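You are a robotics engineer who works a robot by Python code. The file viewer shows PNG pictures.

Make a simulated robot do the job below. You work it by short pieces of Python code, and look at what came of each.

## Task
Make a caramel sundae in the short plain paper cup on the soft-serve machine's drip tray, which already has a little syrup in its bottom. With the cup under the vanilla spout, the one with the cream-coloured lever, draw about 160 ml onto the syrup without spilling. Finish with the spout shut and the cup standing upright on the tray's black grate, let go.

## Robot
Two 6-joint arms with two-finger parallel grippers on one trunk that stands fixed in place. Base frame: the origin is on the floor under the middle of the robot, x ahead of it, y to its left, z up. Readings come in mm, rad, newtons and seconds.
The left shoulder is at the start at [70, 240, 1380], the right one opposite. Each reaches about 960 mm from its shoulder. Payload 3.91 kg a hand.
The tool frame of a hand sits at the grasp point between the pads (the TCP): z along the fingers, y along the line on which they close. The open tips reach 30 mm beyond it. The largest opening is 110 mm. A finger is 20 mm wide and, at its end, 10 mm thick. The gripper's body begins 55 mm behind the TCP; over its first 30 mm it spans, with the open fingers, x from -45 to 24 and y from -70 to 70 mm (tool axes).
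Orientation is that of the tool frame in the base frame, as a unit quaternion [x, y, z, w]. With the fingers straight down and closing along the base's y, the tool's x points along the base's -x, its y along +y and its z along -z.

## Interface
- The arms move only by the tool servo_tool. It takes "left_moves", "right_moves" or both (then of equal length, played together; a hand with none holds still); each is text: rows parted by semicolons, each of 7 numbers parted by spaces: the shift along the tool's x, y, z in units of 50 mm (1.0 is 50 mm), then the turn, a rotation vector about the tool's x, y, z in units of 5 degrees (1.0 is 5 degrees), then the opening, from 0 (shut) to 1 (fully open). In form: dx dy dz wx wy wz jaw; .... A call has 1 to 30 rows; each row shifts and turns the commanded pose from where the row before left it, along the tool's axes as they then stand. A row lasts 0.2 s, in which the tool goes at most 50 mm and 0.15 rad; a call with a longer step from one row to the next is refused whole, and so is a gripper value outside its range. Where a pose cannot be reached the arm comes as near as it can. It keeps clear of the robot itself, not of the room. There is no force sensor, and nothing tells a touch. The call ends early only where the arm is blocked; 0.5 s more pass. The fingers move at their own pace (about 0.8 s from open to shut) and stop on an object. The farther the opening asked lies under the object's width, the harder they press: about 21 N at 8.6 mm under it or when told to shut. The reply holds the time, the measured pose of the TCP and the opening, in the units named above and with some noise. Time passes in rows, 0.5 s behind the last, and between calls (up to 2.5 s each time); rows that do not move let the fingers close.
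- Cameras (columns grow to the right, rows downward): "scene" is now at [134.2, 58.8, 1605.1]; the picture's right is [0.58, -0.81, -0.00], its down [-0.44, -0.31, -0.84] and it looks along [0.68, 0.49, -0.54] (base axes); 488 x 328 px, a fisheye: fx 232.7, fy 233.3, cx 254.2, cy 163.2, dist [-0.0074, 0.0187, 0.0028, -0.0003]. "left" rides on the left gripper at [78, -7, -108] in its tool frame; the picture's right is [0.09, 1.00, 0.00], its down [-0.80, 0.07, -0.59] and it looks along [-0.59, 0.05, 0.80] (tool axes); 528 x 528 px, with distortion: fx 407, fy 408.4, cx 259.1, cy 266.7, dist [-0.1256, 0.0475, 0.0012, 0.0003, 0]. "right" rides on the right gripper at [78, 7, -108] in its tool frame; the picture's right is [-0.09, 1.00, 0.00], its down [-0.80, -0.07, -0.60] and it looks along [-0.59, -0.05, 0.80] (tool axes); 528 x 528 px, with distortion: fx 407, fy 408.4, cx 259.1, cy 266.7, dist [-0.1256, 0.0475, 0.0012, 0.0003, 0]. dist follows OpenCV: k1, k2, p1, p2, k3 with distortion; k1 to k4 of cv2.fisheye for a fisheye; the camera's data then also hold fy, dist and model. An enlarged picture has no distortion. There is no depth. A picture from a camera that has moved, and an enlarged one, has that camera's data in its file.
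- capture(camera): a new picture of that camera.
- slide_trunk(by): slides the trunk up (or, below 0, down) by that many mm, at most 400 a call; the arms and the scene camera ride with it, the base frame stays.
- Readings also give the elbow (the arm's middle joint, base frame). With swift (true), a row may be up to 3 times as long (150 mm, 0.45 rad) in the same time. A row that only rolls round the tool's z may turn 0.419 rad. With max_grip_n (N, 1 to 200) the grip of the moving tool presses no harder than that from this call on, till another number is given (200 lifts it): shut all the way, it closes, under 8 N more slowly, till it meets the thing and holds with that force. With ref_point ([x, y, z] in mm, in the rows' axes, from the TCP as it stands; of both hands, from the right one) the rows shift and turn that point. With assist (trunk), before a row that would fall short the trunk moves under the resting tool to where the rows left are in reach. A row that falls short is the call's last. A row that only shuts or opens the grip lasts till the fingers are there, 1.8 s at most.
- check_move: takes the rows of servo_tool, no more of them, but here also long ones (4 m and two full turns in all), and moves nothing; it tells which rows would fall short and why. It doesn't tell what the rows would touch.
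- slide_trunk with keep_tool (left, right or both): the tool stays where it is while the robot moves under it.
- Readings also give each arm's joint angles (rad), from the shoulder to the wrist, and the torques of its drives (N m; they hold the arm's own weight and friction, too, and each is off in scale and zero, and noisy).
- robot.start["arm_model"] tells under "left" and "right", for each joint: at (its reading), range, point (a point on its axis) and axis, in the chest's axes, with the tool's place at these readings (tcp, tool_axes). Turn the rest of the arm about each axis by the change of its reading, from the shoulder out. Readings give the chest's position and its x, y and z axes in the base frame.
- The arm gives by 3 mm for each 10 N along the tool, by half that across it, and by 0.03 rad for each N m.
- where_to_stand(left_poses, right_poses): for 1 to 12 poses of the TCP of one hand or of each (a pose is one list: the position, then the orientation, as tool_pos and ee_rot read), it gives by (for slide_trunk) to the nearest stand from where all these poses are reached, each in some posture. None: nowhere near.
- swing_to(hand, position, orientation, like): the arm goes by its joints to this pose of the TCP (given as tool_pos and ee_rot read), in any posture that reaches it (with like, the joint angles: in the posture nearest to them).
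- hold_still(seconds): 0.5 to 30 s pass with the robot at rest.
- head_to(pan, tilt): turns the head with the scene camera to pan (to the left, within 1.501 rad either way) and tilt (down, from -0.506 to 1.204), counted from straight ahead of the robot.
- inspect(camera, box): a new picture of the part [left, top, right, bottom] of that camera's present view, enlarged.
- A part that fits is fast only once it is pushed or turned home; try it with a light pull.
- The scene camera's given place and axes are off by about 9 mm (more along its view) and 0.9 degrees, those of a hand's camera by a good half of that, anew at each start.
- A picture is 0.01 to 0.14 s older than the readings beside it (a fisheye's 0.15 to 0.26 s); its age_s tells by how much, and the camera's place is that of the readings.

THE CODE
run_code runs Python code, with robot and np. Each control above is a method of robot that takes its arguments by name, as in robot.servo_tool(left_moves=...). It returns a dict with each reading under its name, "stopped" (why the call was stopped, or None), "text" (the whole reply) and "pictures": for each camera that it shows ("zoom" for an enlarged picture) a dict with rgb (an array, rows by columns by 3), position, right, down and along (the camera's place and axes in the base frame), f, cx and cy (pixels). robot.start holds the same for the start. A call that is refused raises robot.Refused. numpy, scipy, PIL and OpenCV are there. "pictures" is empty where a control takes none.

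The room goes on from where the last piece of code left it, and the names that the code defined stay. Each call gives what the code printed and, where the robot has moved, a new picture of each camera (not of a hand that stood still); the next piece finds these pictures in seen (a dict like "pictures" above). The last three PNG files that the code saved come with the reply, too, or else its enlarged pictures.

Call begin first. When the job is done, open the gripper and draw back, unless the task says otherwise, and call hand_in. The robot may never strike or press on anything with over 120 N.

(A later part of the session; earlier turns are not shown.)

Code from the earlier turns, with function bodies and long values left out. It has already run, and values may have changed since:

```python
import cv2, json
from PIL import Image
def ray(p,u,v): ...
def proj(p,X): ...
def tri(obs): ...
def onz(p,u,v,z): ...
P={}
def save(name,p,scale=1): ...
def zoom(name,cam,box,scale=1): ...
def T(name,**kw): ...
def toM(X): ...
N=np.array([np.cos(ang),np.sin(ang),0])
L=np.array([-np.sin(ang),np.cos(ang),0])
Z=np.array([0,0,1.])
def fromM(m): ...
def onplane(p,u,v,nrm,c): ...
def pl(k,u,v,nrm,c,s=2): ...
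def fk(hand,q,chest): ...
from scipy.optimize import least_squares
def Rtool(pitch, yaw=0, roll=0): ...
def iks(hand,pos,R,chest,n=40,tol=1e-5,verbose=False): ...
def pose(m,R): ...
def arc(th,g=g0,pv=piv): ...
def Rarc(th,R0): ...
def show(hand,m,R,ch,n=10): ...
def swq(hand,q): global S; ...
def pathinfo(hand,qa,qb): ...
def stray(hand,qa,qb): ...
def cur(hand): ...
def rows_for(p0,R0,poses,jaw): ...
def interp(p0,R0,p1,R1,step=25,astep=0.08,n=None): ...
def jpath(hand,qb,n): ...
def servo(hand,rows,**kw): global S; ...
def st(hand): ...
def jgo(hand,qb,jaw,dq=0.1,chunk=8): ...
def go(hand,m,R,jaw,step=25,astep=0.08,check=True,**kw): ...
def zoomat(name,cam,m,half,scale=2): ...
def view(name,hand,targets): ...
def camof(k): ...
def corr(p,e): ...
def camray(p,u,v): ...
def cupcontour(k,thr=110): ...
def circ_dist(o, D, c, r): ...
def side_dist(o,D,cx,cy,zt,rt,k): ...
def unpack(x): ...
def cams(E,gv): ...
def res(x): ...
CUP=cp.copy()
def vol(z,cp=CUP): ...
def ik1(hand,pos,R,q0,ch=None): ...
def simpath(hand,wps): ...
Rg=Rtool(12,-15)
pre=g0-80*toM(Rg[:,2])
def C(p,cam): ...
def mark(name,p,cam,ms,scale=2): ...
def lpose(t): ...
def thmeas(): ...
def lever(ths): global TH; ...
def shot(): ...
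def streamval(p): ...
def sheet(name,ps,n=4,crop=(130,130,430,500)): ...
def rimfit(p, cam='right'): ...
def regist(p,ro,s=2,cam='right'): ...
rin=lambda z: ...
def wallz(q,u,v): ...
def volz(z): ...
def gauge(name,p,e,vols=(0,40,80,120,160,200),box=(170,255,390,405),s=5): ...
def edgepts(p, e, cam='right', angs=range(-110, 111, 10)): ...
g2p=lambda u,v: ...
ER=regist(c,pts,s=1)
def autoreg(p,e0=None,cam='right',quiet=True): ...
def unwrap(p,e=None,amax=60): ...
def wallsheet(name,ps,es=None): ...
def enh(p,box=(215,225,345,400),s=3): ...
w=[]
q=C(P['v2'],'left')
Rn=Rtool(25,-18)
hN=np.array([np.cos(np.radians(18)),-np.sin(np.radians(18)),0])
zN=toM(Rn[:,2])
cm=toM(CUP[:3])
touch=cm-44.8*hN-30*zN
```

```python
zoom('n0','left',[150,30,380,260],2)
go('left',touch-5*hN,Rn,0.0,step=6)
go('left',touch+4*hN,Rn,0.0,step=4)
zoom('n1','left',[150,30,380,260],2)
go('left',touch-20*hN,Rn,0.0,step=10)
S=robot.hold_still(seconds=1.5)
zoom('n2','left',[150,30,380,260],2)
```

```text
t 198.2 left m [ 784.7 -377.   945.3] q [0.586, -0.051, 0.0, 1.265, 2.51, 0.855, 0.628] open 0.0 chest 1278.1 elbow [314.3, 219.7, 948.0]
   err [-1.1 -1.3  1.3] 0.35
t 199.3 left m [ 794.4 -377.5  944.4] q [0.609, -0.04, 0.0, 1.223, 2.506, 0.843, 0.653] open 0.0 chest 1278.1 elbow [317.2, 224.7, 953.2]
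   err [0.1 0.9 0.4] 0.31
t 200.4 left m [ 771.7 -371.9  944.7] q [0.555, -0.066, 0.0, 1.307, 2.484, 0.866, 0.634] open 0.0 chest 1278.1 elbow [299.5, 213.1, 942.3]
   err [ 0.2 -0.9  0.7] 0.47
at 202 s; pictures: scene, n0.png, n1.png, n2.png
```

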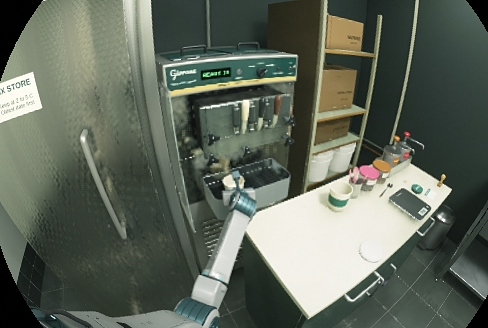

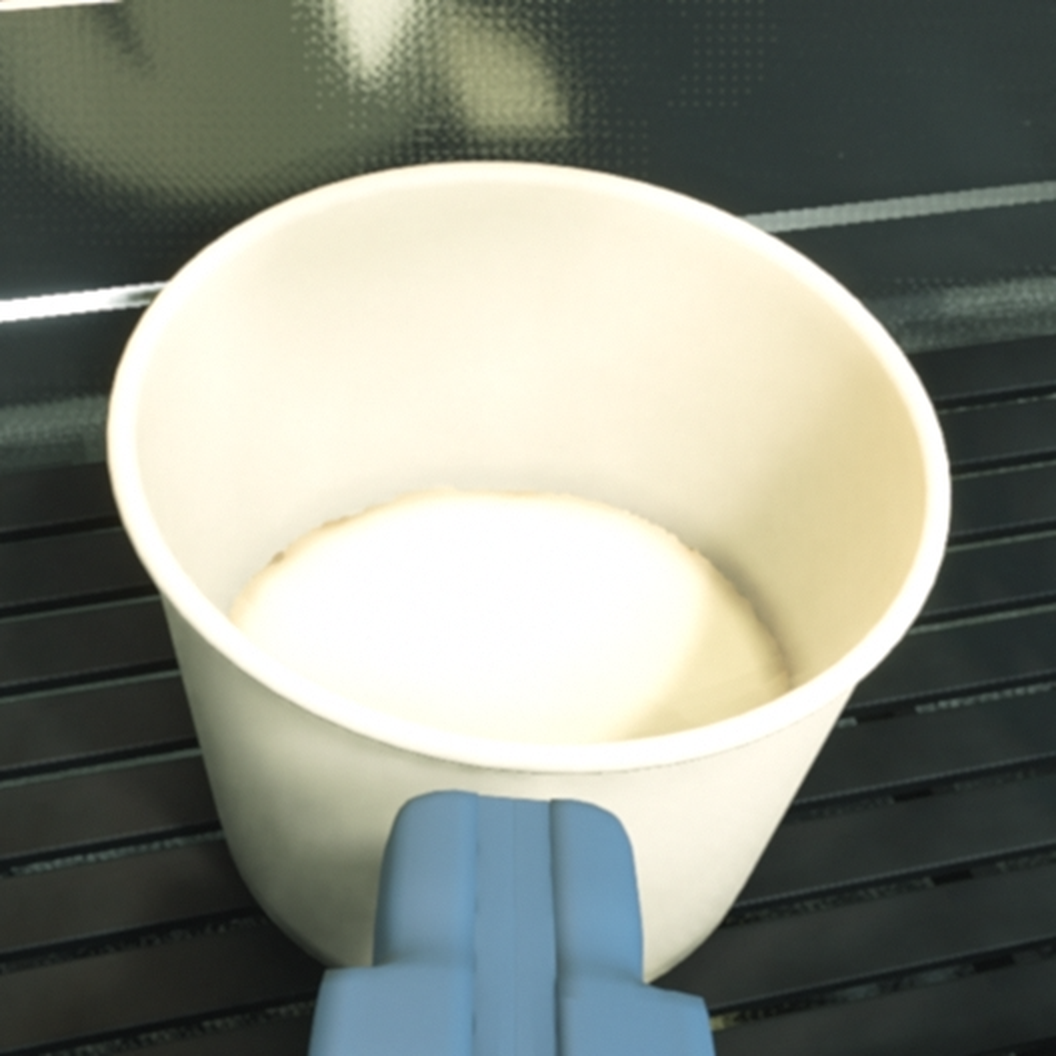

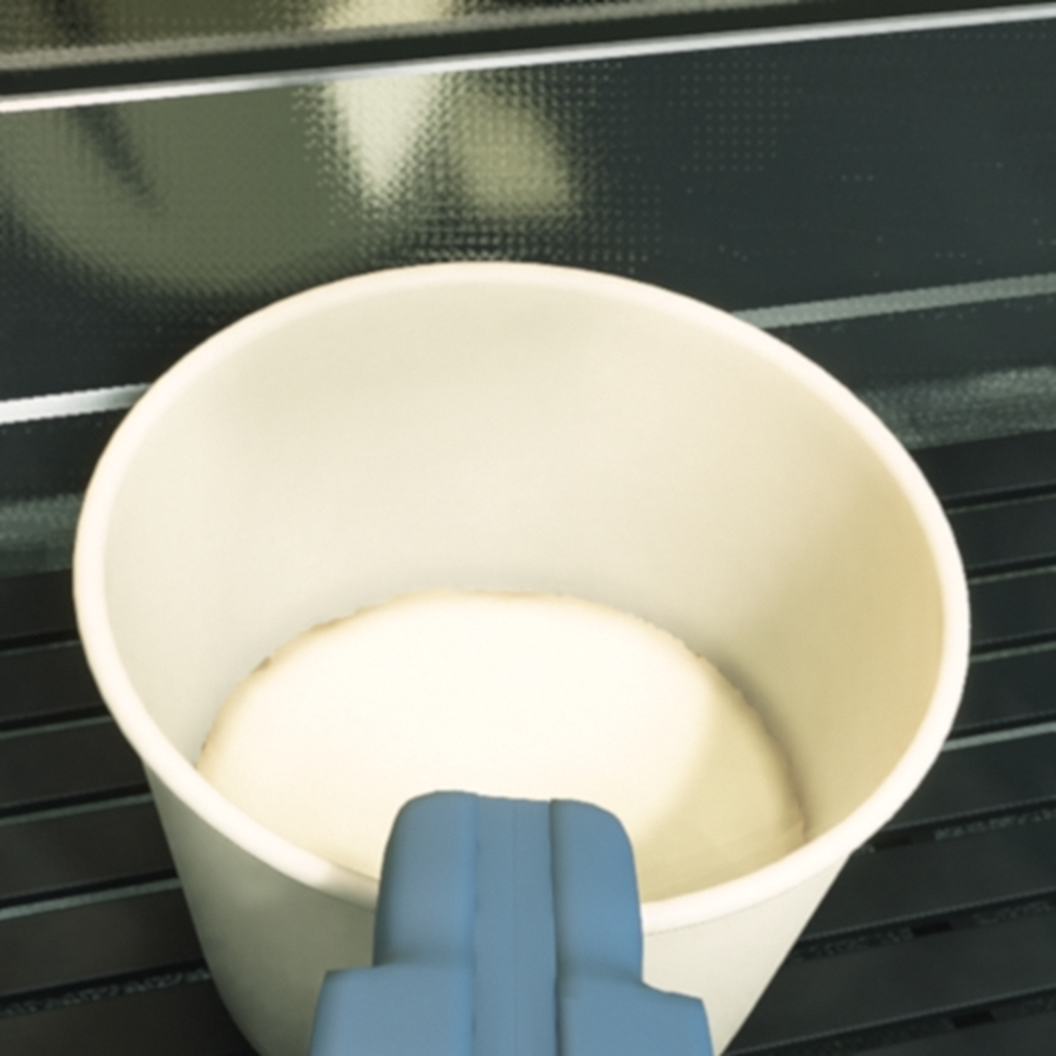

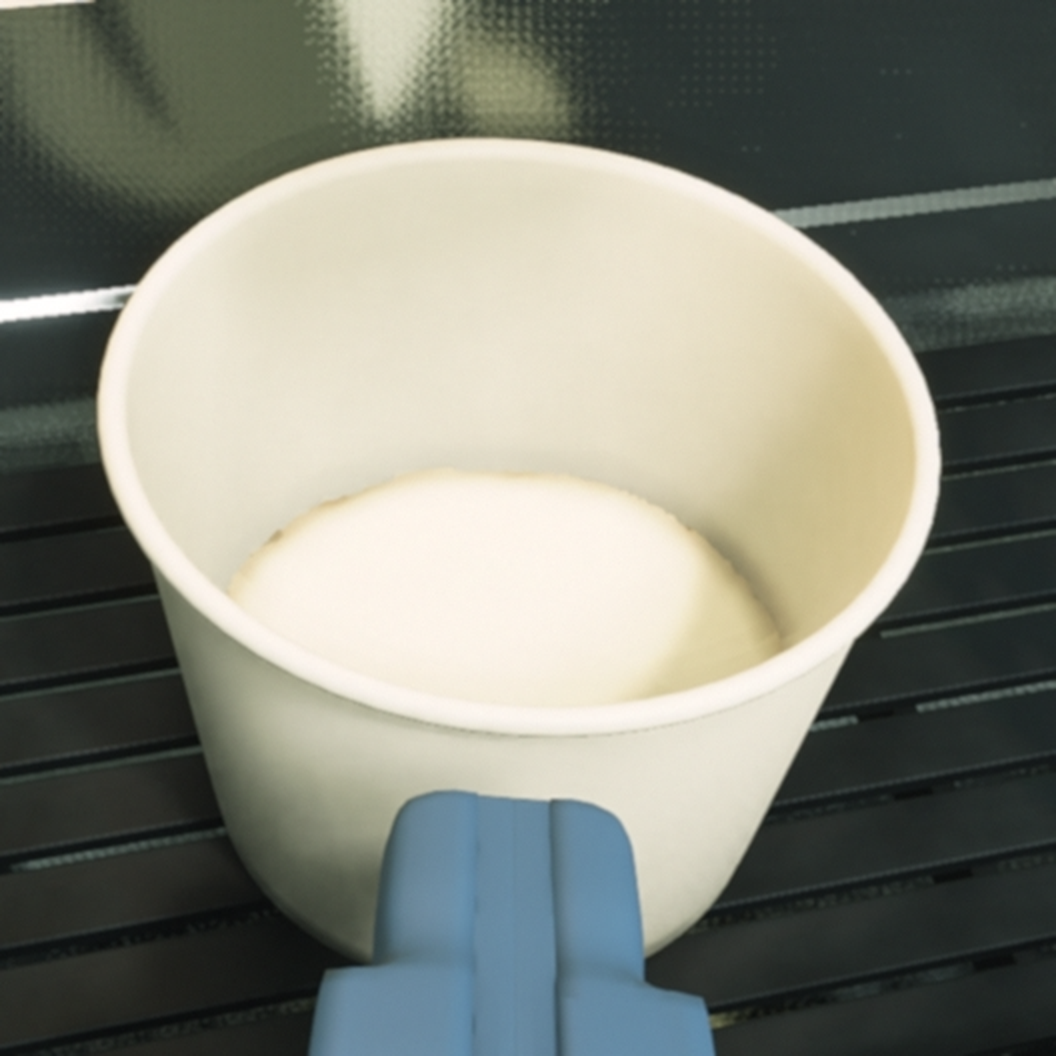

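```python
def boxpts(x,y,z,s=5):
    g=[np.linspace(a,b,max(2,int((b-a)/s)+1)) for a,b in (x,y,z)];return np.stack(np.meshgrid(*g),-1).reshape(-1,3)
def sph(c,r,n=300):
    v=np.random.RandomState(1).randn(n,3);return np.array(c)+r*v/np.linalg.norm(v,axis=1)[:,None]
def handpts(o,sy=-1):
    a=np.linspace(0,2*np.pi,48);cyl=np.array([[45*np.cos(t),45*np.sin(t),z] for t in a for z in range(-150,-84,5)])
    return dict(fing=np.vstack([boxpts((-10,10),(o/2,o/2+10),(5,30))*[1,s,1] for s in(1,-1)]+[boxpts((-10,10),(o/2,o/2+20),(-55,5))*[1,s,1] for s in(1,-1)]),
      body=np.vstack([boxpts((-26,26),(-72,72),(-110,-55))]),tab=boxpts((-45,-24),(-70,70),(-85,-55)),flange=cyl,cam=np.vstack([sph((95,7*sy,-120),33),boxpts((40,90),(-15,5),(-135,-112))]),wrist=sph((0,0,-190),62))
def dbox(X,lo,hi):
    d=np.maximum(np.array(lo)-X,X-np.array(hi));return np.linalg.norm(np.maximum(d,0),axis=1)+np.minimum(d.max(1),0)
def dknob(X,l,z,n0):
    a=np.hypot(X[:,1]-l,X[:,2]-z);d1=np.stack([a-30,np.maximum(n0-X[:,0],X[:,0]-n0-20)],1);d2=np.stack([a-11,np.maximum(n0-X[:,0],X[:,0]-830)],1)
    f=lambda d: np.linalg.norm(np.maximum(d,0),axis=1)+np.minimum(d.max(1),0);return np.minimum(f(d1),f(d2))
OBS=dict(tfront=lambda X:dbox(X,(765,-640,830),(769,-286,932)),tleft=lambda X:dbox(X,(765,-291,830),(941,-286,932)),grate=lambda X:dbox(X,(765,-640,830),(941,-286,869)),back=lambda X:dbox(X,(938,-700,0),(1400,-170,1400)),
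 head=lambda X:dbox(X,(827,-637,1082),(950,-278,1277)),spouts=lambda X:dbox(X,(841,-540,1074),(877,-383,1090)),kLM=lambda X:dknob(X,-429,1094,768),kLL=lambda X:dknob(X,-293,1100,768),kUL=lambda X:dknob(X,-299,1181,764),
 levers=lambda X:dbox(X,(732,-535,1152),(830,-388,1303)),table=lambda X:dbox(X,(255,-1400,0),(678,-328,901)),guard=lambda X:dbox(X,(742,-182,830),(950,-170,1400)))
BM=np.stack([N,L,Z])
def clear(wps,o,lim=15,sy=-1):
    H=handpts(o,sy);best={}
    for (m0,R0),(m1,R1) in zip(wps[:-1],wps[1:]):
        for p,R in [(fromM(m0),R0)]+interp(fromM(m0),R0,fromM(m1),R1,6,0.05):
            for k,pts in H.items():
                Xm=(pts@R.T+p)@BM.T
                for n,f in OBS.items(): best[k,n]=min(best.get((k,n),1e9),f(Xm).min())
    print({k:round(float(v),1) for k,v in best.items() if v<lim})
# where the cup stands now
def findcup(p,ro,cam,s=2):
    q=C(p,cam);D=np.array([ray(q,(u+.5)/s-.5,(v+.5)/s-.5)[1] for u,v in ro])
    r=least_squares(lambda x:circ_dist(q['position'],D,x,CUP[3])-CUP[4],CUP[:3]);return toM(r.x),r.fun.round(2)
print('before',findcup(P['n0'],[(107,440),(490,160),(951,497),(560,772)],'left'))
print('after',findcup(P['n2'],[(97,410),(485,137),(941,460),(560,737)],'left'))
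cm2=np.array([863,-400.5,929.3])
for pit in (36,40,44):
  for yaw in (-8,-15):
    Rc=Rtool(pit,yaw,180);h=np.array([np.cos(np.radians(yaw)),np.sin(np.radians(yaw)),0]);gc=np.array([cm2[0],cm2[1],920])
    print(pit,yaw,end=' ');clear([(gc-150*h+[0,0,80],Rc),(gc-75*h+[0,0,32],Rc),(gc,Rc),(gc+[0,0,15],Rc)],110)
```

```text
before (array([ 858.319, -401.059,  927.576]), array([-0.02,  0.03, -0.02,  0.03]))
after (array([ 860.493, -400.324,  927.76 ]), array([-0.04,  0.06, -0.04,  0.06]))
36 -8 {('fing', 'tfront'): 11.1, ('body', 'tfront'): 9.2, ('flange', 'tfront'): 1.6, ('flange', 'kLM'): 14.9, ('cam', 'table'): -5.8, ('wrist', 'kLM'): 7.4}
36 -15 {('fing', 'tfront'): 7.8, ('body', 'tfront'): 6.5, ('flange', 'tfront'): 2.0, ('cam', 'table'): -4.4, ('wrist', 'kLM'): 14.7}
40 -8 {('fing', 'tfront'): 9.3, ('body', 'tfront'): 13.4, ('flange', 'tfront'): 8.2, ('flange', 'kLM'): 7.7, ('cam', 'table'): 1.5, ('wrist', 'kLM'): -2.3}
40 -15 {('fing', 'tfront'): 6.0, ('body', 'tfront'): 10.7, ('flange', 'tfront'): 8.7, ('flange', 'kLM'): 13.8, ('cam', 'table'): 3.3, ('wrist', 'kLM'): 5.6, ('wrist', 'kLL'): 8.8}
44 -8 {('fing', 'tfront'): 7.2, ('flange', 'tfront'): 14.9, ('flange', 'kLM'): 1.7, ('cam', 'table'): 11.8, ('wrist', 'kLM'): -7.1}
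44 -15 {('fing', 'tfront'): 4.7, ('body', 'tfront'): 15.0, ('flange', 'kLM'): 7.4, ('cam', 'table'): 13.1, ('wrist', 'kLM'): -4.3, ('wrist', 'kLL'): 2.5}
at 202 s; pictures: none, as the robot has not moved
```

```python
cm2=np.array([861,-400.3,928.5])
H=handpts(110);H2=handpts(86)
def minclear(m,R,Hh=H):
    p=fromM(m);best=(1e9,)
    for k,pts in Hh.items():
        Xm=(pts[::2]@R.T+p)@BM.T
        for n,f in OBS.items():
            d=f(Xm).min()
            if d<best[0]: best=(round(float(d),1),k,n)
    return best
out=[]
for pit in (28,32,36,40):
  for yaw in (-15,-22,-30,-38):
    for zc in (919,923):
        Rc=Rtool(pit,yaw,180);gc=np.array([cm2[0],cm2[1],zc])-19*toM(Rc[:,2])
        out.append((min(minclear(gc,Rc),minclear(gc+[0,0,10],Rc)),pit,yaw,zc))
for o in sorted(out,reverse=True)[:10]: print(o)
```

```text
((11.8, 'cam', 'table'), 40, -15, 923)
((7.9, 'cam', 'table'), 40, -15, 919)
((5.6, 'cam', 'table'), 32, -30, 923)
((5.6, 'cam', 'table'), 32, -30, 919)
((4.1, 'wrist', 'kLL'), 40, -22, 919)
((3.7, 'flange', 'tfront'), 28, -30, 923)
((3.4, 'cam', 'table'), 36, -22, 923)
((2.7, 'wrist', 'kLL'), 36, -30, 919)
((2.6, 'cam', 'table'), 36, -15, 923)
((2.4, 'flange', 'tfront'), 28, -38, 923)
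at 202 s; pictures: none, as the robot has not moved
```

```python
Rc=Rtool(40,-15,180);hC=np.array([np.cos(np.radians(15)),-np.sin(np.radians(15)),0]);zC=toM(Rc[:,2])
gc=np.array([cm2[0],cm2[1],923])-19*zC;print(gc)
A1=gc-150*hC+[0,0,110];A2=gc-85*hC+[0,0,42];A3=gc-40*hC+[0,0,10]
clear([(A1,Rc),(A2,Rc),(A3,Rc),(gc,Rc),(gc+[0,0,10],Rc)],110,20)
go('left',touch-60*zN+[0,0,15],Rn,0.0,step=15);go('left',A1+[0,0,30],Rtool(25,-15),0.0)
simpath('left',[(A1+[0,0,30],Rtool(25,-15,-90)),(A1+[0,0,30],Rtool(25,-15,-179)),(A1,Rc),(A2,Rc),(gc,Rc)])
simpath('left',[(A1+[0,0,30],Rtool(25,-15,90)),(A1+[0,0,30],Rtool(25,-15,179)),(A1,Rc),(A2,Rc),(gc,Rc)])
clear([(A1+[0,0,30],Rtool(25,-15,r)) for r in (0,-90,-179)]+[(A1,Rc)],0,40)
```

```text
[ 846.941 -396.533  935.213]
{('fing', 'tfront'): 11.8, ('body', 'tfront'): 18.8, ('tab', 'kLL'): 14.5, ('flange', 'kLM'): 14.7, ('cam', 'table'): 9.6, ('wrist', 'kLM'): 15.9, ('wrist', 'kLL'): 14.7}
t 203.2 left m [ 738.9 -361.   983.6] q [0.51, -0.106, 0.0, 1.497, 2.517, 0.991, 0.527] open 0.0 chest 1278.1 elbow [286.1, 198.2, 933.3]
   err [-0.  -0.6 -0.8] 0.36
t 204.4 left m [ 703.4 -357.4 1075.6] q [0.565, -0.204, 0.0, 1.676, 2.442, 1.192, 0.415] open 0.0 chest 1278.1 elbow [304.4, 156.9, 950.3]
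   err [1.3 0.3 0.4] 0.23
   [ 702. -358. 1075.] [ 0.56 -0.2   0.    1.67  2.44  1.19  1.99] 9e-31 elbow [ 324. -105.  951.]
   [ 702. -358. 1075.] [ 0.56 -0.2   0.    1.67  2.44  1.19  3.54] 1e-30 elbow [ 324. -106.  951.]
   [ 702. -358. 1045.] [ 0.63 -0.16  0.    1.6   2.59  1.44  3.55] 4e-30 elbow [ 353. -109.  964.]
   [ 765. -375.  977.] [ 0.67 -0.06  0.    1.31  2.65  1.22  3.67] 3e-30 elbow [391. -94. 972.]
   [ 847. -397.  935.] [0.86 0.01 0.   0.86 2.67 0.97 3.78] 4e-30 elbow [ 450. -107. 1026.]
   [ 702. -358. 1075.] [ 0.56 -0.2   0.    1.67  2.44  1.19 -1.15] 8e-31 elbow [ 324. -105.  951.]
   [ 702. -358. 1075.] [ 0.56 -0.2   0.    1.67  2.44  1.19 -2.7 ] 1e-30 elbow [ 324. -106.  951.]
   [ 702. -358. 1045.] [ 0.63 -0.16  0.    1.6   2.59  1.44 -2.73] 4e-30 elbow [ 353. -109.  964.]
   [ 765. -375.  977.] [ 0.67 -0.06  0.    1.31  2.65  1.22 -2.62] 5e-30 elbow [391. -94. 972.]
   [ 847. -397.  935.] [ 0.86  0.01  0.    0.86  2.67  0.97 -2.51] 2e-30 elbow [ 450. -107. 1026.]
{}
at 204 s; pictures: scene, left
```

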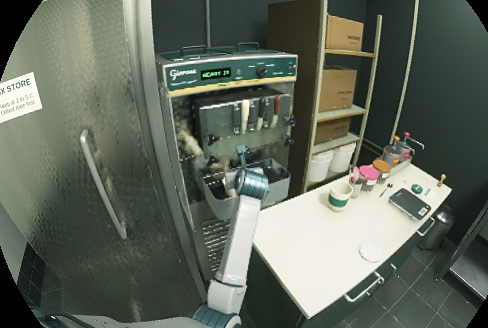

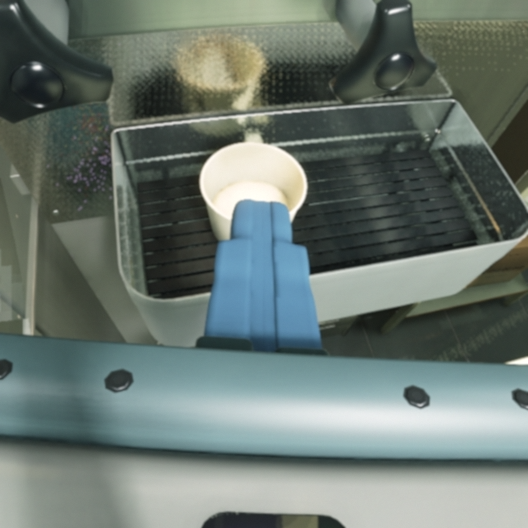

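```python
ok=go('left',A1+[0,0,30],Rtool(25,-15,90),0.0,astep=0.13) and go('left',A1+[0,0,30],Rtool(25,-15,178),0.0,astep=0.13) and go('left',A1,Rc,0.0)
def overlay(name,p,cam,e,pts,s=2):
    q=corr(p,e)[0];im=cv2.resize(p['rgb'],None,fx=s,fy=s,interpolation=cv2.INTER_CUBIC)
    for X,col in pts:
        uv=(proj(q,X)+.5)*s-.5;hull=cv2.convexHull(uv.astype(np.float32)).astype(np.int32);cv2.polylines(im,[hull],True,col,1)
    Image.fromarray(im).save(name+'.png')
p0,R0=cur('left');Hh=handpts(0)
p=zoomat('rn','right',(680,-370,1060),85)
overlay('rn',p,'right',ER,[(v@R0.T+p0,(255,0,0)) for v in Hh.values()])
```

```text
t 207.5 left m [ 701.  -357.7 1074.2] q [0.564, -0.213, 0.0, 1.676, 2.428, 1.196, -1.154] open 0.0 chest 1278.1 elbow [300.4, 155.7, 952.5]
   err [-1.1 -0.  -1. ] 0.28
t 210.4 left m [ 701.9 -356.7 1075.7] q [0.565, -0.208, 0.0, 1.679, 2.438, 1.201, -2.686] open 0.0 chest 1278.1 elbow [304.0, 154.3, 953.7]
   err [-0.1  1.   0.5] 0.54
t 211.7 left m [ 702.4 -358.6 1045. ] q [0.63, -0.164, 0.0, 1.604, 2.581, 1.438, -2.738] open 0.0 chest 1278.1 elbow [324.2, 173.0, 961.8]
   err [ 0.4 -0.9 -0.2] 0.27
at 212 s; pictures: scene, left, rn.png
```

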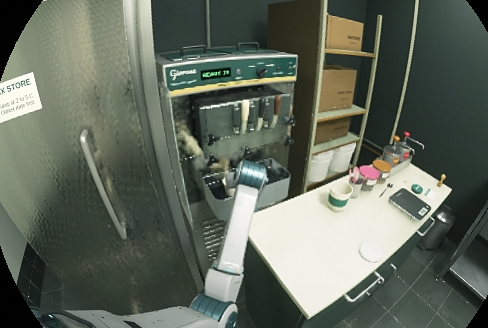

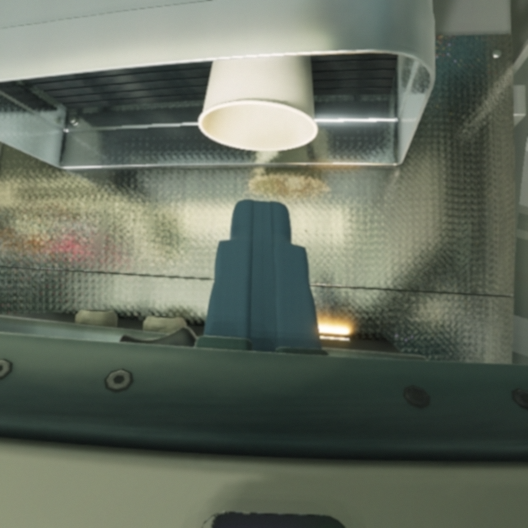

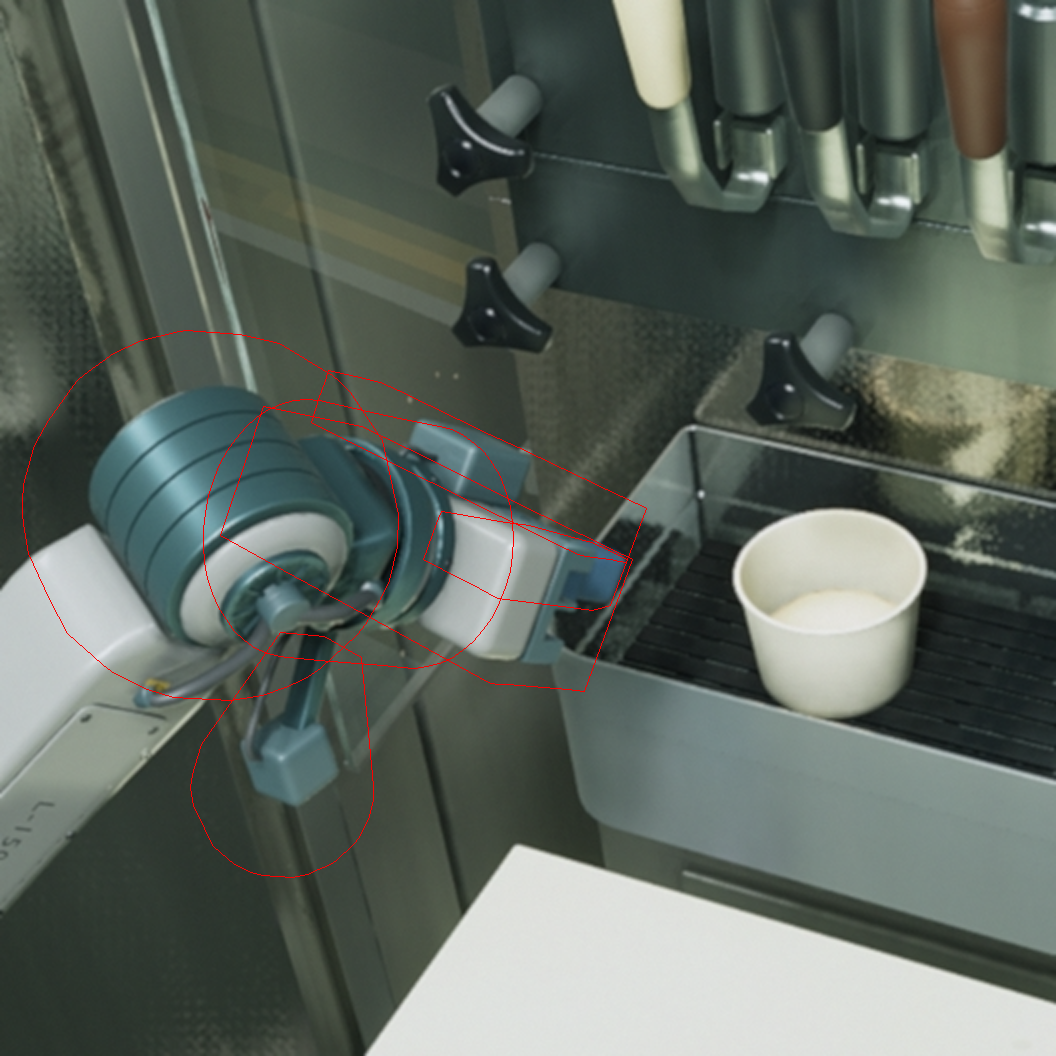

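```python
servo('left',['0 0 0 0 0 0 1'])
go('left',A2,Rc,1.0,step=15) and go('left',A3,Rc,1.0,step=10)
zoomat('rn','right',(790,-390,970),70)
```

```text
t 214.8 left m [ 764.2 -374.5  977.6] q [0.67, -0.07, 0.0, 1.333, 2.649, 1.234, -2.62] open 109.6 chest 1278.5 elbow [339.0, 209.8, 970.7]
   err [-0.6  0.   0.4] 0.2
t 216.4 left m [ 807.8 -385.7  945.3] q [0.744, -0.023, 0.0, 1.107, 2.67, 1.091, -2.555] open 109.6 chest 1278.5 elbow [361.9, 232.0, 988.0]
   err [-0.5  0.5  0.1] 0.2
at 216 s; pictures: scene, left, rn.png
```

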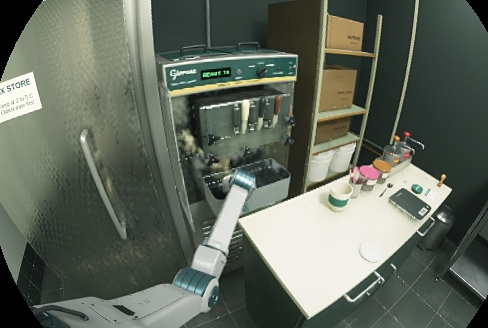

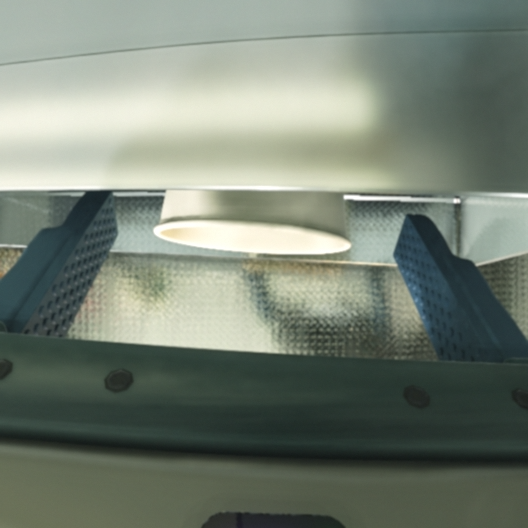

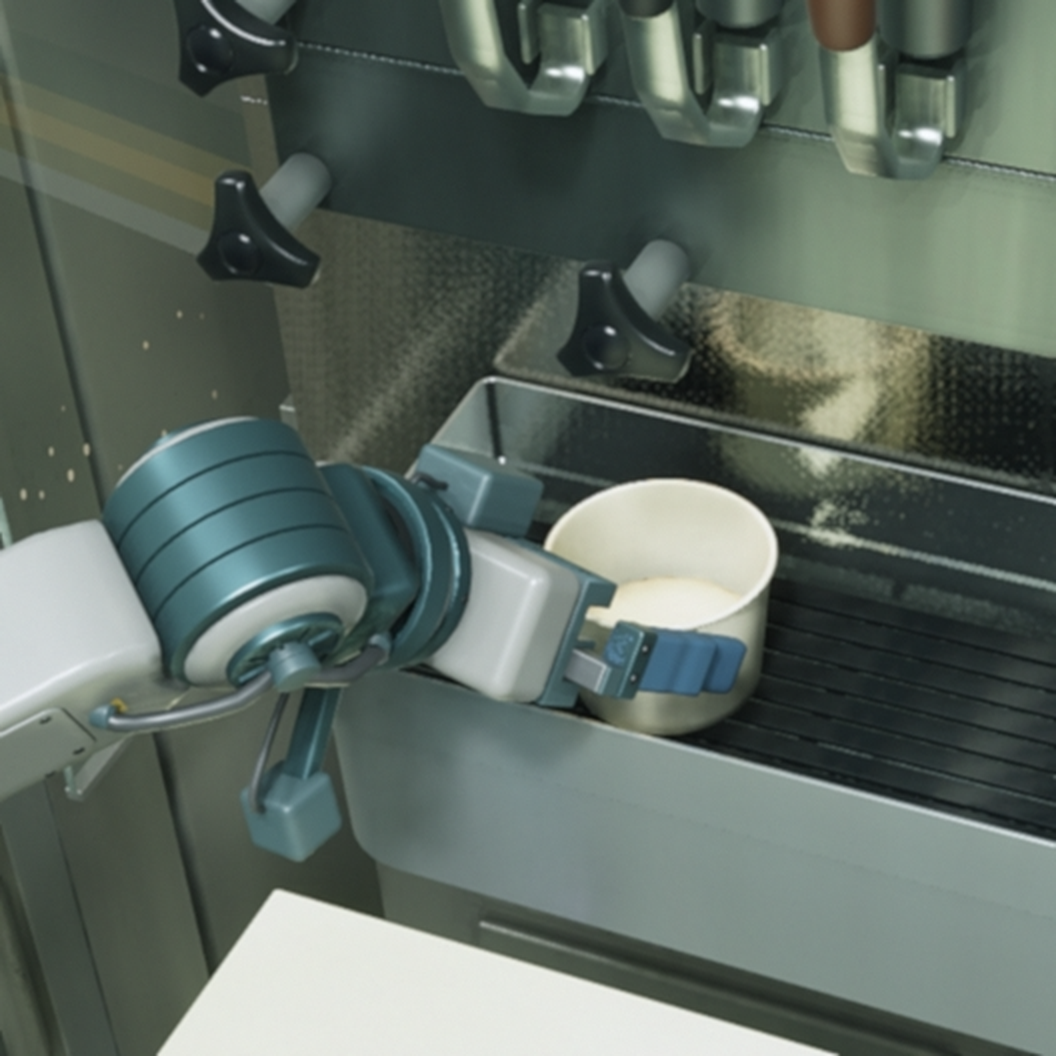

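```python
gc=np.array([cm2[0],cm2[1],921])-12*zC
clear([(A3,Rc),(gc,Rc),(gc+[0,0,20],Rc)],110,20)
go('left',gc,Rc,1.0,step=8)
zoomat('rn0','right',(830,-395,950),60)
servo('left',['0 0 0 0 0 0 0'],max_grip_n=7);st('left')
servo('left',['0 0 0 0 0 0 0']*3);st('left')
zoomat('rn1','right',(830,-395,950),60)
if 76<S['left_opening']<92:
    GC=toM(S['left_tool_pos']);go('left',GC+[0,0,12],Rc,0.0,step=4)
    zoomat('rn2','right',(830,-395,950),60)
```

```text
{('fing', 'tfront'): 13.3, ('body', 'tfront'): 14.3, ('flange', 'tfront'): 17.3, ('flange', 'kLM'): 9.4, ('cam', 'table'): 6.0, ('wrist', 'kLM'): 11.4, ('wrist', 'kLL'): 10.3}
t 218.3 left m [ 852.6 -400.1  927.3] q [0.867, 0.014, 0.0, 0.829, 2.672, 0.942, -2.503] open 109.6 chest 1278.5 elbow [396.9, 246.6, 1029.4]
   err [ 0.5 -2.2 -1.4] 0.45
t 221.1 left m [ 852.6 -399.6  927.7] q [0.867, 0.014, 0.0, 0.829, 2.676, 0.946, -2.505] open 81.1 chest 1278.5 elbow [396.4, 244.9, 1027.4]
t 222.3 left m [ 852.6 -401.   928.6] q [0.869, 0.014, 0.0, 0.829, 2.676, 0.946, -2.505] open 75.6 chest 1278.5 elbow [396.4, 244.9, 1027.4]
at 222 s; pictures: scene, left, rn0.png, rn1.png
```

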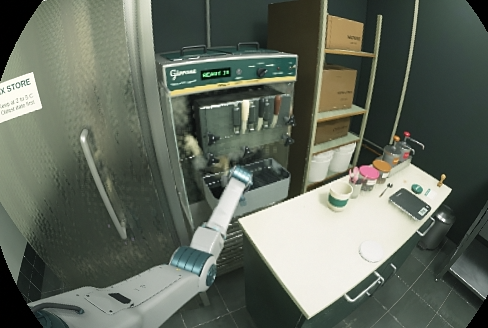

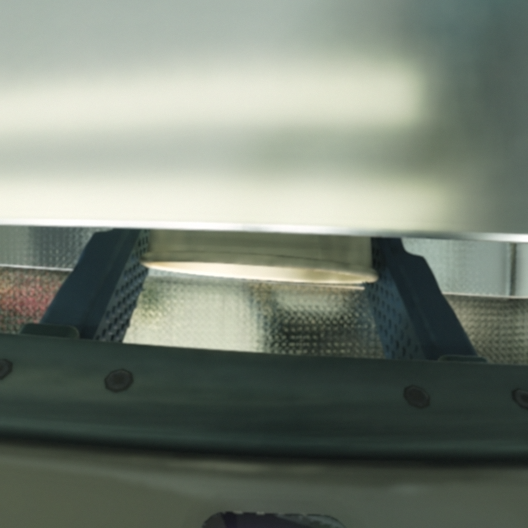

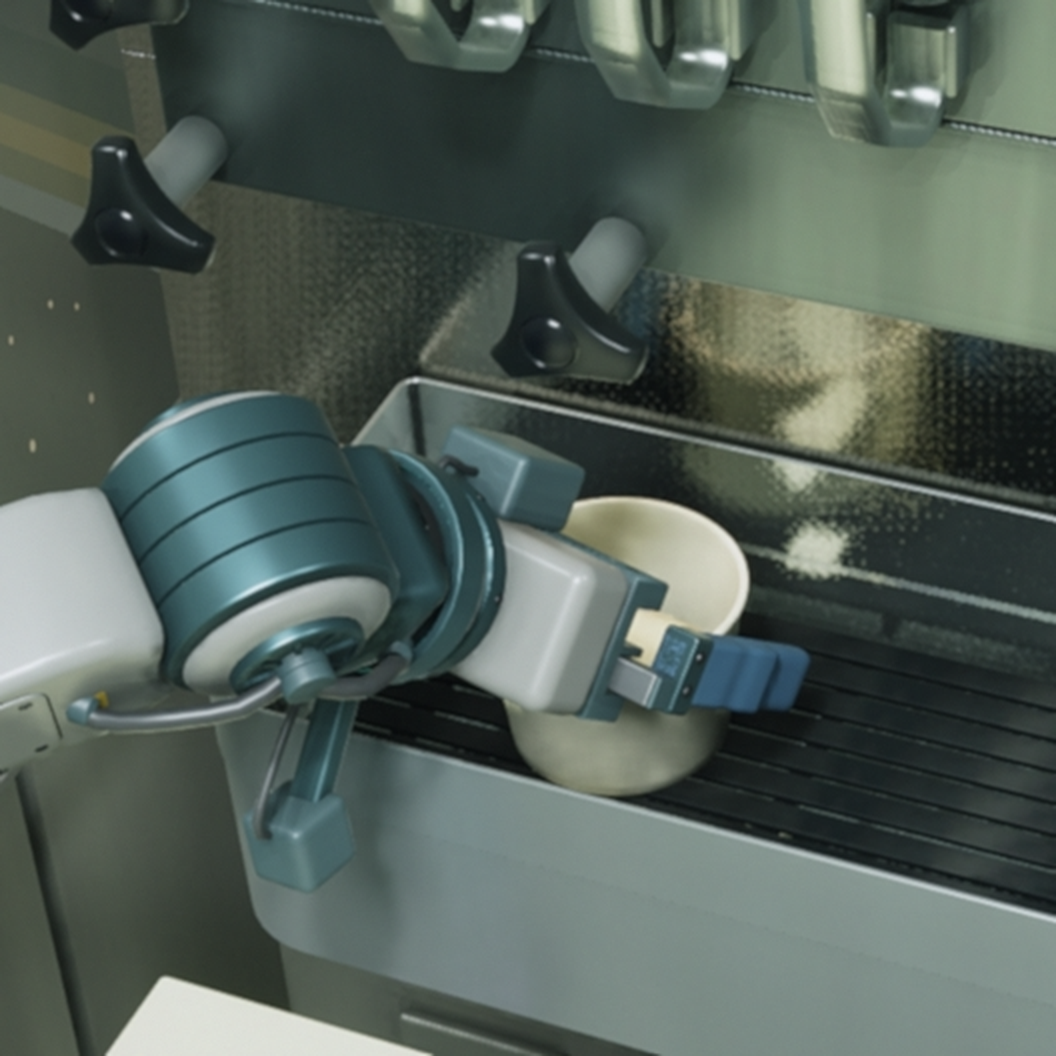

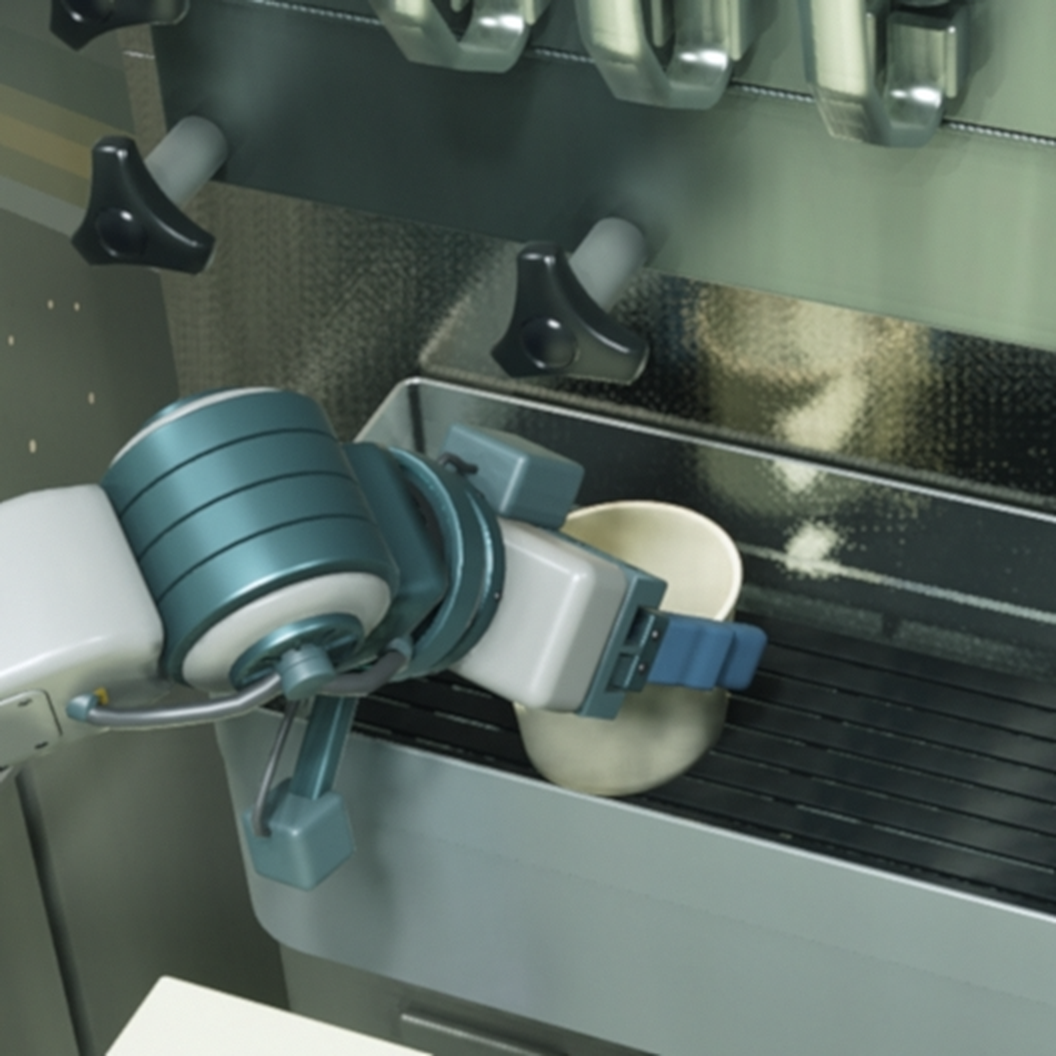

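```python
servo('left',['0 0 0 0 0 0 1']);st('left')
S=robot.hold_still(seconds=1)
zoomat('rn2','right',(830,-395,950),60)
```

```text
t 223.3 left m [ 853.2 -400.4  928.6] q [0.869, 0.012, 0.0, 0.827, 2.674, 0.946, -2.505] open 110.0 chest 1278.5 elbow [397.0, 245.4, 1031.9]
at 224 s; pictures: scene, left, rn2.png
```

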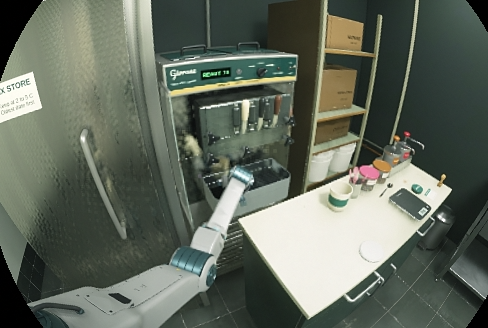

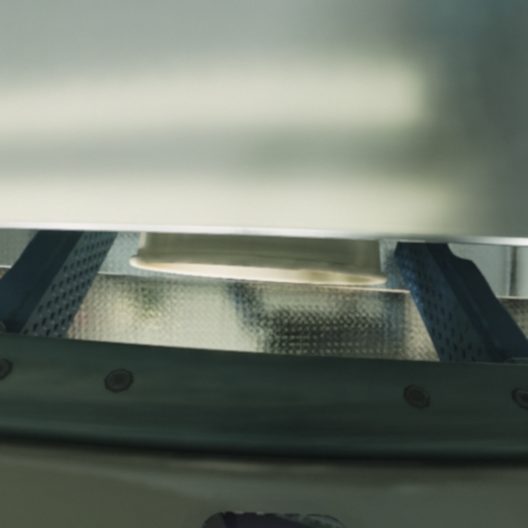

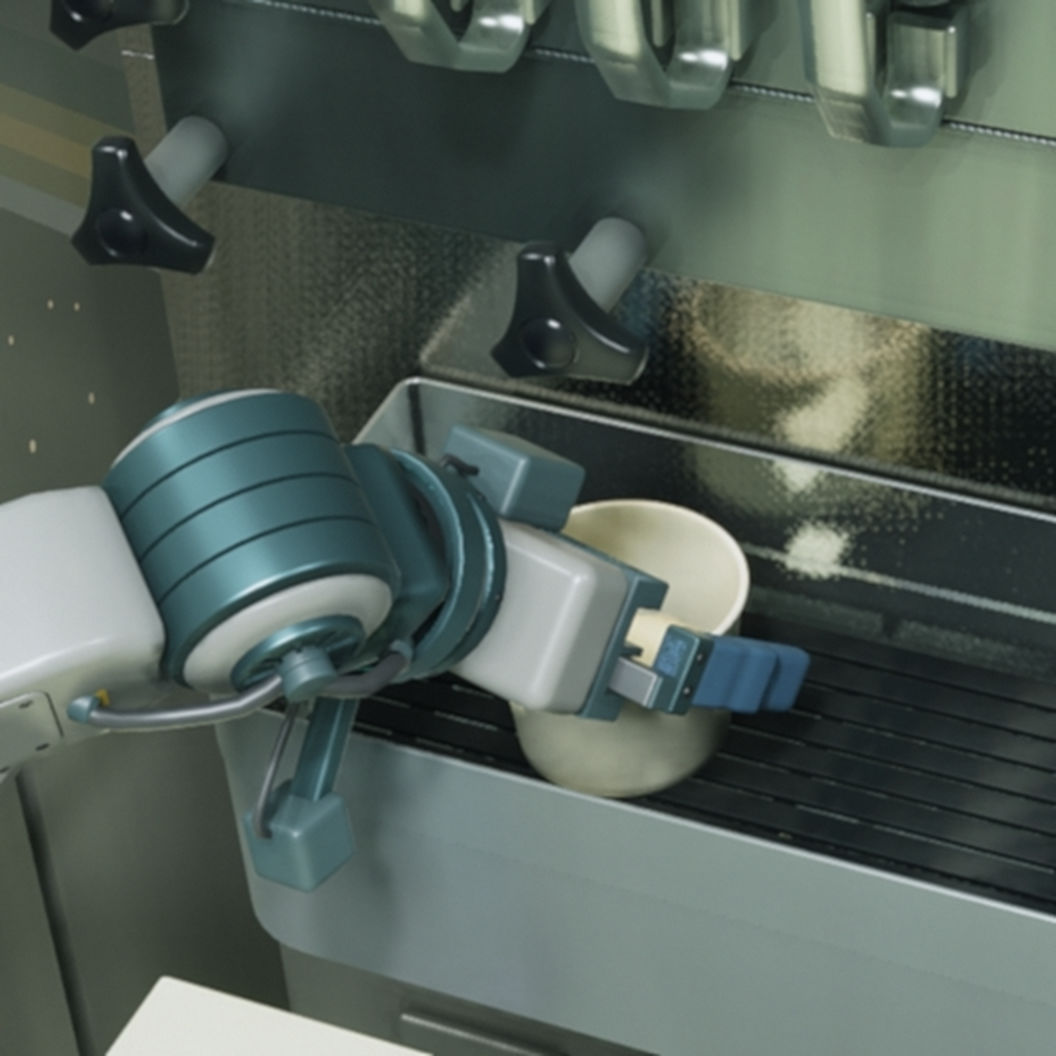

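```python
import time
go('left',gc+[0,0,8],Rc,1.0,step=5)
q0=np.array(S['left_joint angles']);ch=np.array(S['chest position'])
def jac(q):
    p,R,_=fk('left',q,ch);J=[]
    for i in range(7):
        d=np.zeros(7);d[i]=1e-4;J.append((fk('left',q+d,ch)[0]-p)/1e-4)
    return np.array(J)
J=jac(q0);print(J[:,2])
dq=np.array([0.006,0,0,0.010,0,0.02*np.sign(J[5,2]),0])
pa,Ra,_=fk('left',q0,ch);pb,Rb,_=fk('left',q0+dq,ch);print(toM(pb-pa))
def cyc(n,jaw):
    up=rows_for(pa,Ra,[(pb,Rb)],jaw);dn=rows_for(pb,Rb,[(pa,Ra)],jaw);o=[]
    for i in range(n):
        a=servo('left',up);u=np.r_[a['left_joint torques'],toM(a['left_tool_pos']),a['left_opening']]
        if a['stopped']: break
        a=servo('left',dn);d=np.r_[a['left_joint torques'],toM(a['left_tool_pos']),a['left_opening']];o.append([u,d])
        if a['stopped'] or np.abs(d[7:10]-(gc+[0,0,8])).max()>5: print('drift',d[7:10]);break
    return np.array(o)
t0=time.time();B0=cyc(30,1.0);print(time.time()-t0,len(B0))
print(B0.mean(0));print(B0.std(0))
```

```text
t 225.1 left m [ 851.6 -396.6  935.4] q [0.86, 0.016, 0.0, 0.866, 2.688, 0.972, -2.522] open 110.0 chest 1278.5 elbow [393.9, 246.1, 1025.8]
   err [-0.6  1.3 -1.3] 0.34
[ 809.681   53.691    0.     486.313  -69.471 -119.024   -0.041]
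[ 3.238 -4.631 12.185]
55.24037218093872 30
[[  33.738   -1.643    0.016    7.092   -0.331   -0.529   -0.189  853.893 -401.693  949.447  110.   ]
 [  32.957   -1.745   -0.049    7.01    -0.355   -0.442   -0.18   850.878 -397.241  937.39   110.   ]]
[[0.53  0.362 0.157 0.235 0.063 0.064 0.049 0.934 0.903 1.016 0.   ]
 [0.374 0.447 0.182 0.199 0.07  0.038 0.052 0.983 0.776 0.729 0.   ]]
at 267 s; pictures: scene, left
```

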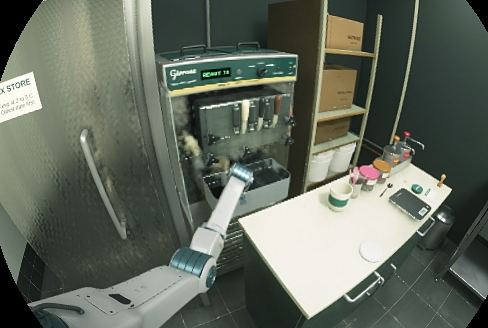

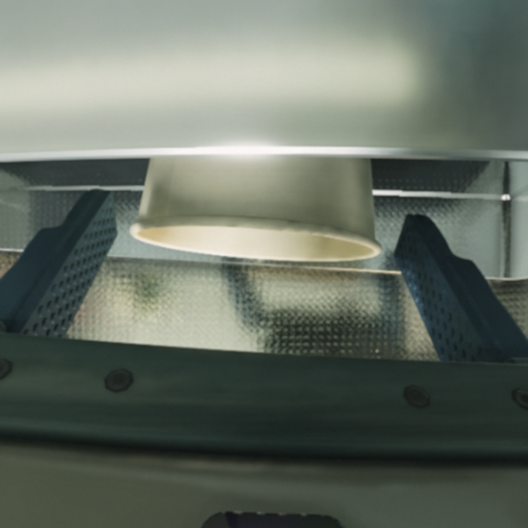

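```python
def rel(dm,jaw,n=2,R=None,**kw):
    R=Ra if R is None else R
    return servo('left',rows_for(np.zeros(3),R,interp(np.zeros(3),R,fromM(dm),R,n=n),jaw),**kw)
rel([0,0,-9],1.0);st('left')
zoomat('rn0','right',(830,-395,950),60)
JW=0.74
servo('left',['0 0 0 0 0 0 %.3f'%JW],max_grip_n=4);st('left')
servo('left',['0 0 0 0 0 0 %.3f'%JW]*6);st('left')
zoomat('rn1','right',(830,-395,950),60)
rel([0,0,9],JW,3);st('left')
zoomat('rn2','right',(830,-395,950),60)
```

```text
t 268.1 left m [ 849.9 -396.7  928.8] q [0.855, 0.014, 0.0, 0.853, 2.677, 0.955, -2.503] open 110.0 chest 1278.5 elbow [395.0, 244.9, 1025.6]
t 270.9 left m [ 850.3 -397.9  929.3] q [0.859, 0.012, 0.0, 0.848, 2.674, 0.958, -2.505] open 81.0 chest 1278.5 elbow [392.0, 246.6, 1026.3]
t 272.6 left m [ 850.  -397.6  929.7] q [0.857, 0.012, 0.0, 0.853, 2.676, 0.962, -2.505] open 79.9 chest 1278.5 elbow [392.0, 246.6, 1026.3]
t 274.0 left m [ 851.  -398.5  937.7] q [0.86, 0.012, 0.0, 0.867, 2.676, 0.972, -2.512] open 82.2 chest 1278.5 elbow [391.3, 242.5, 1026.2]
at 274 s; pictures: scene, left, rn0.png, rn1.png, rn2.png
```

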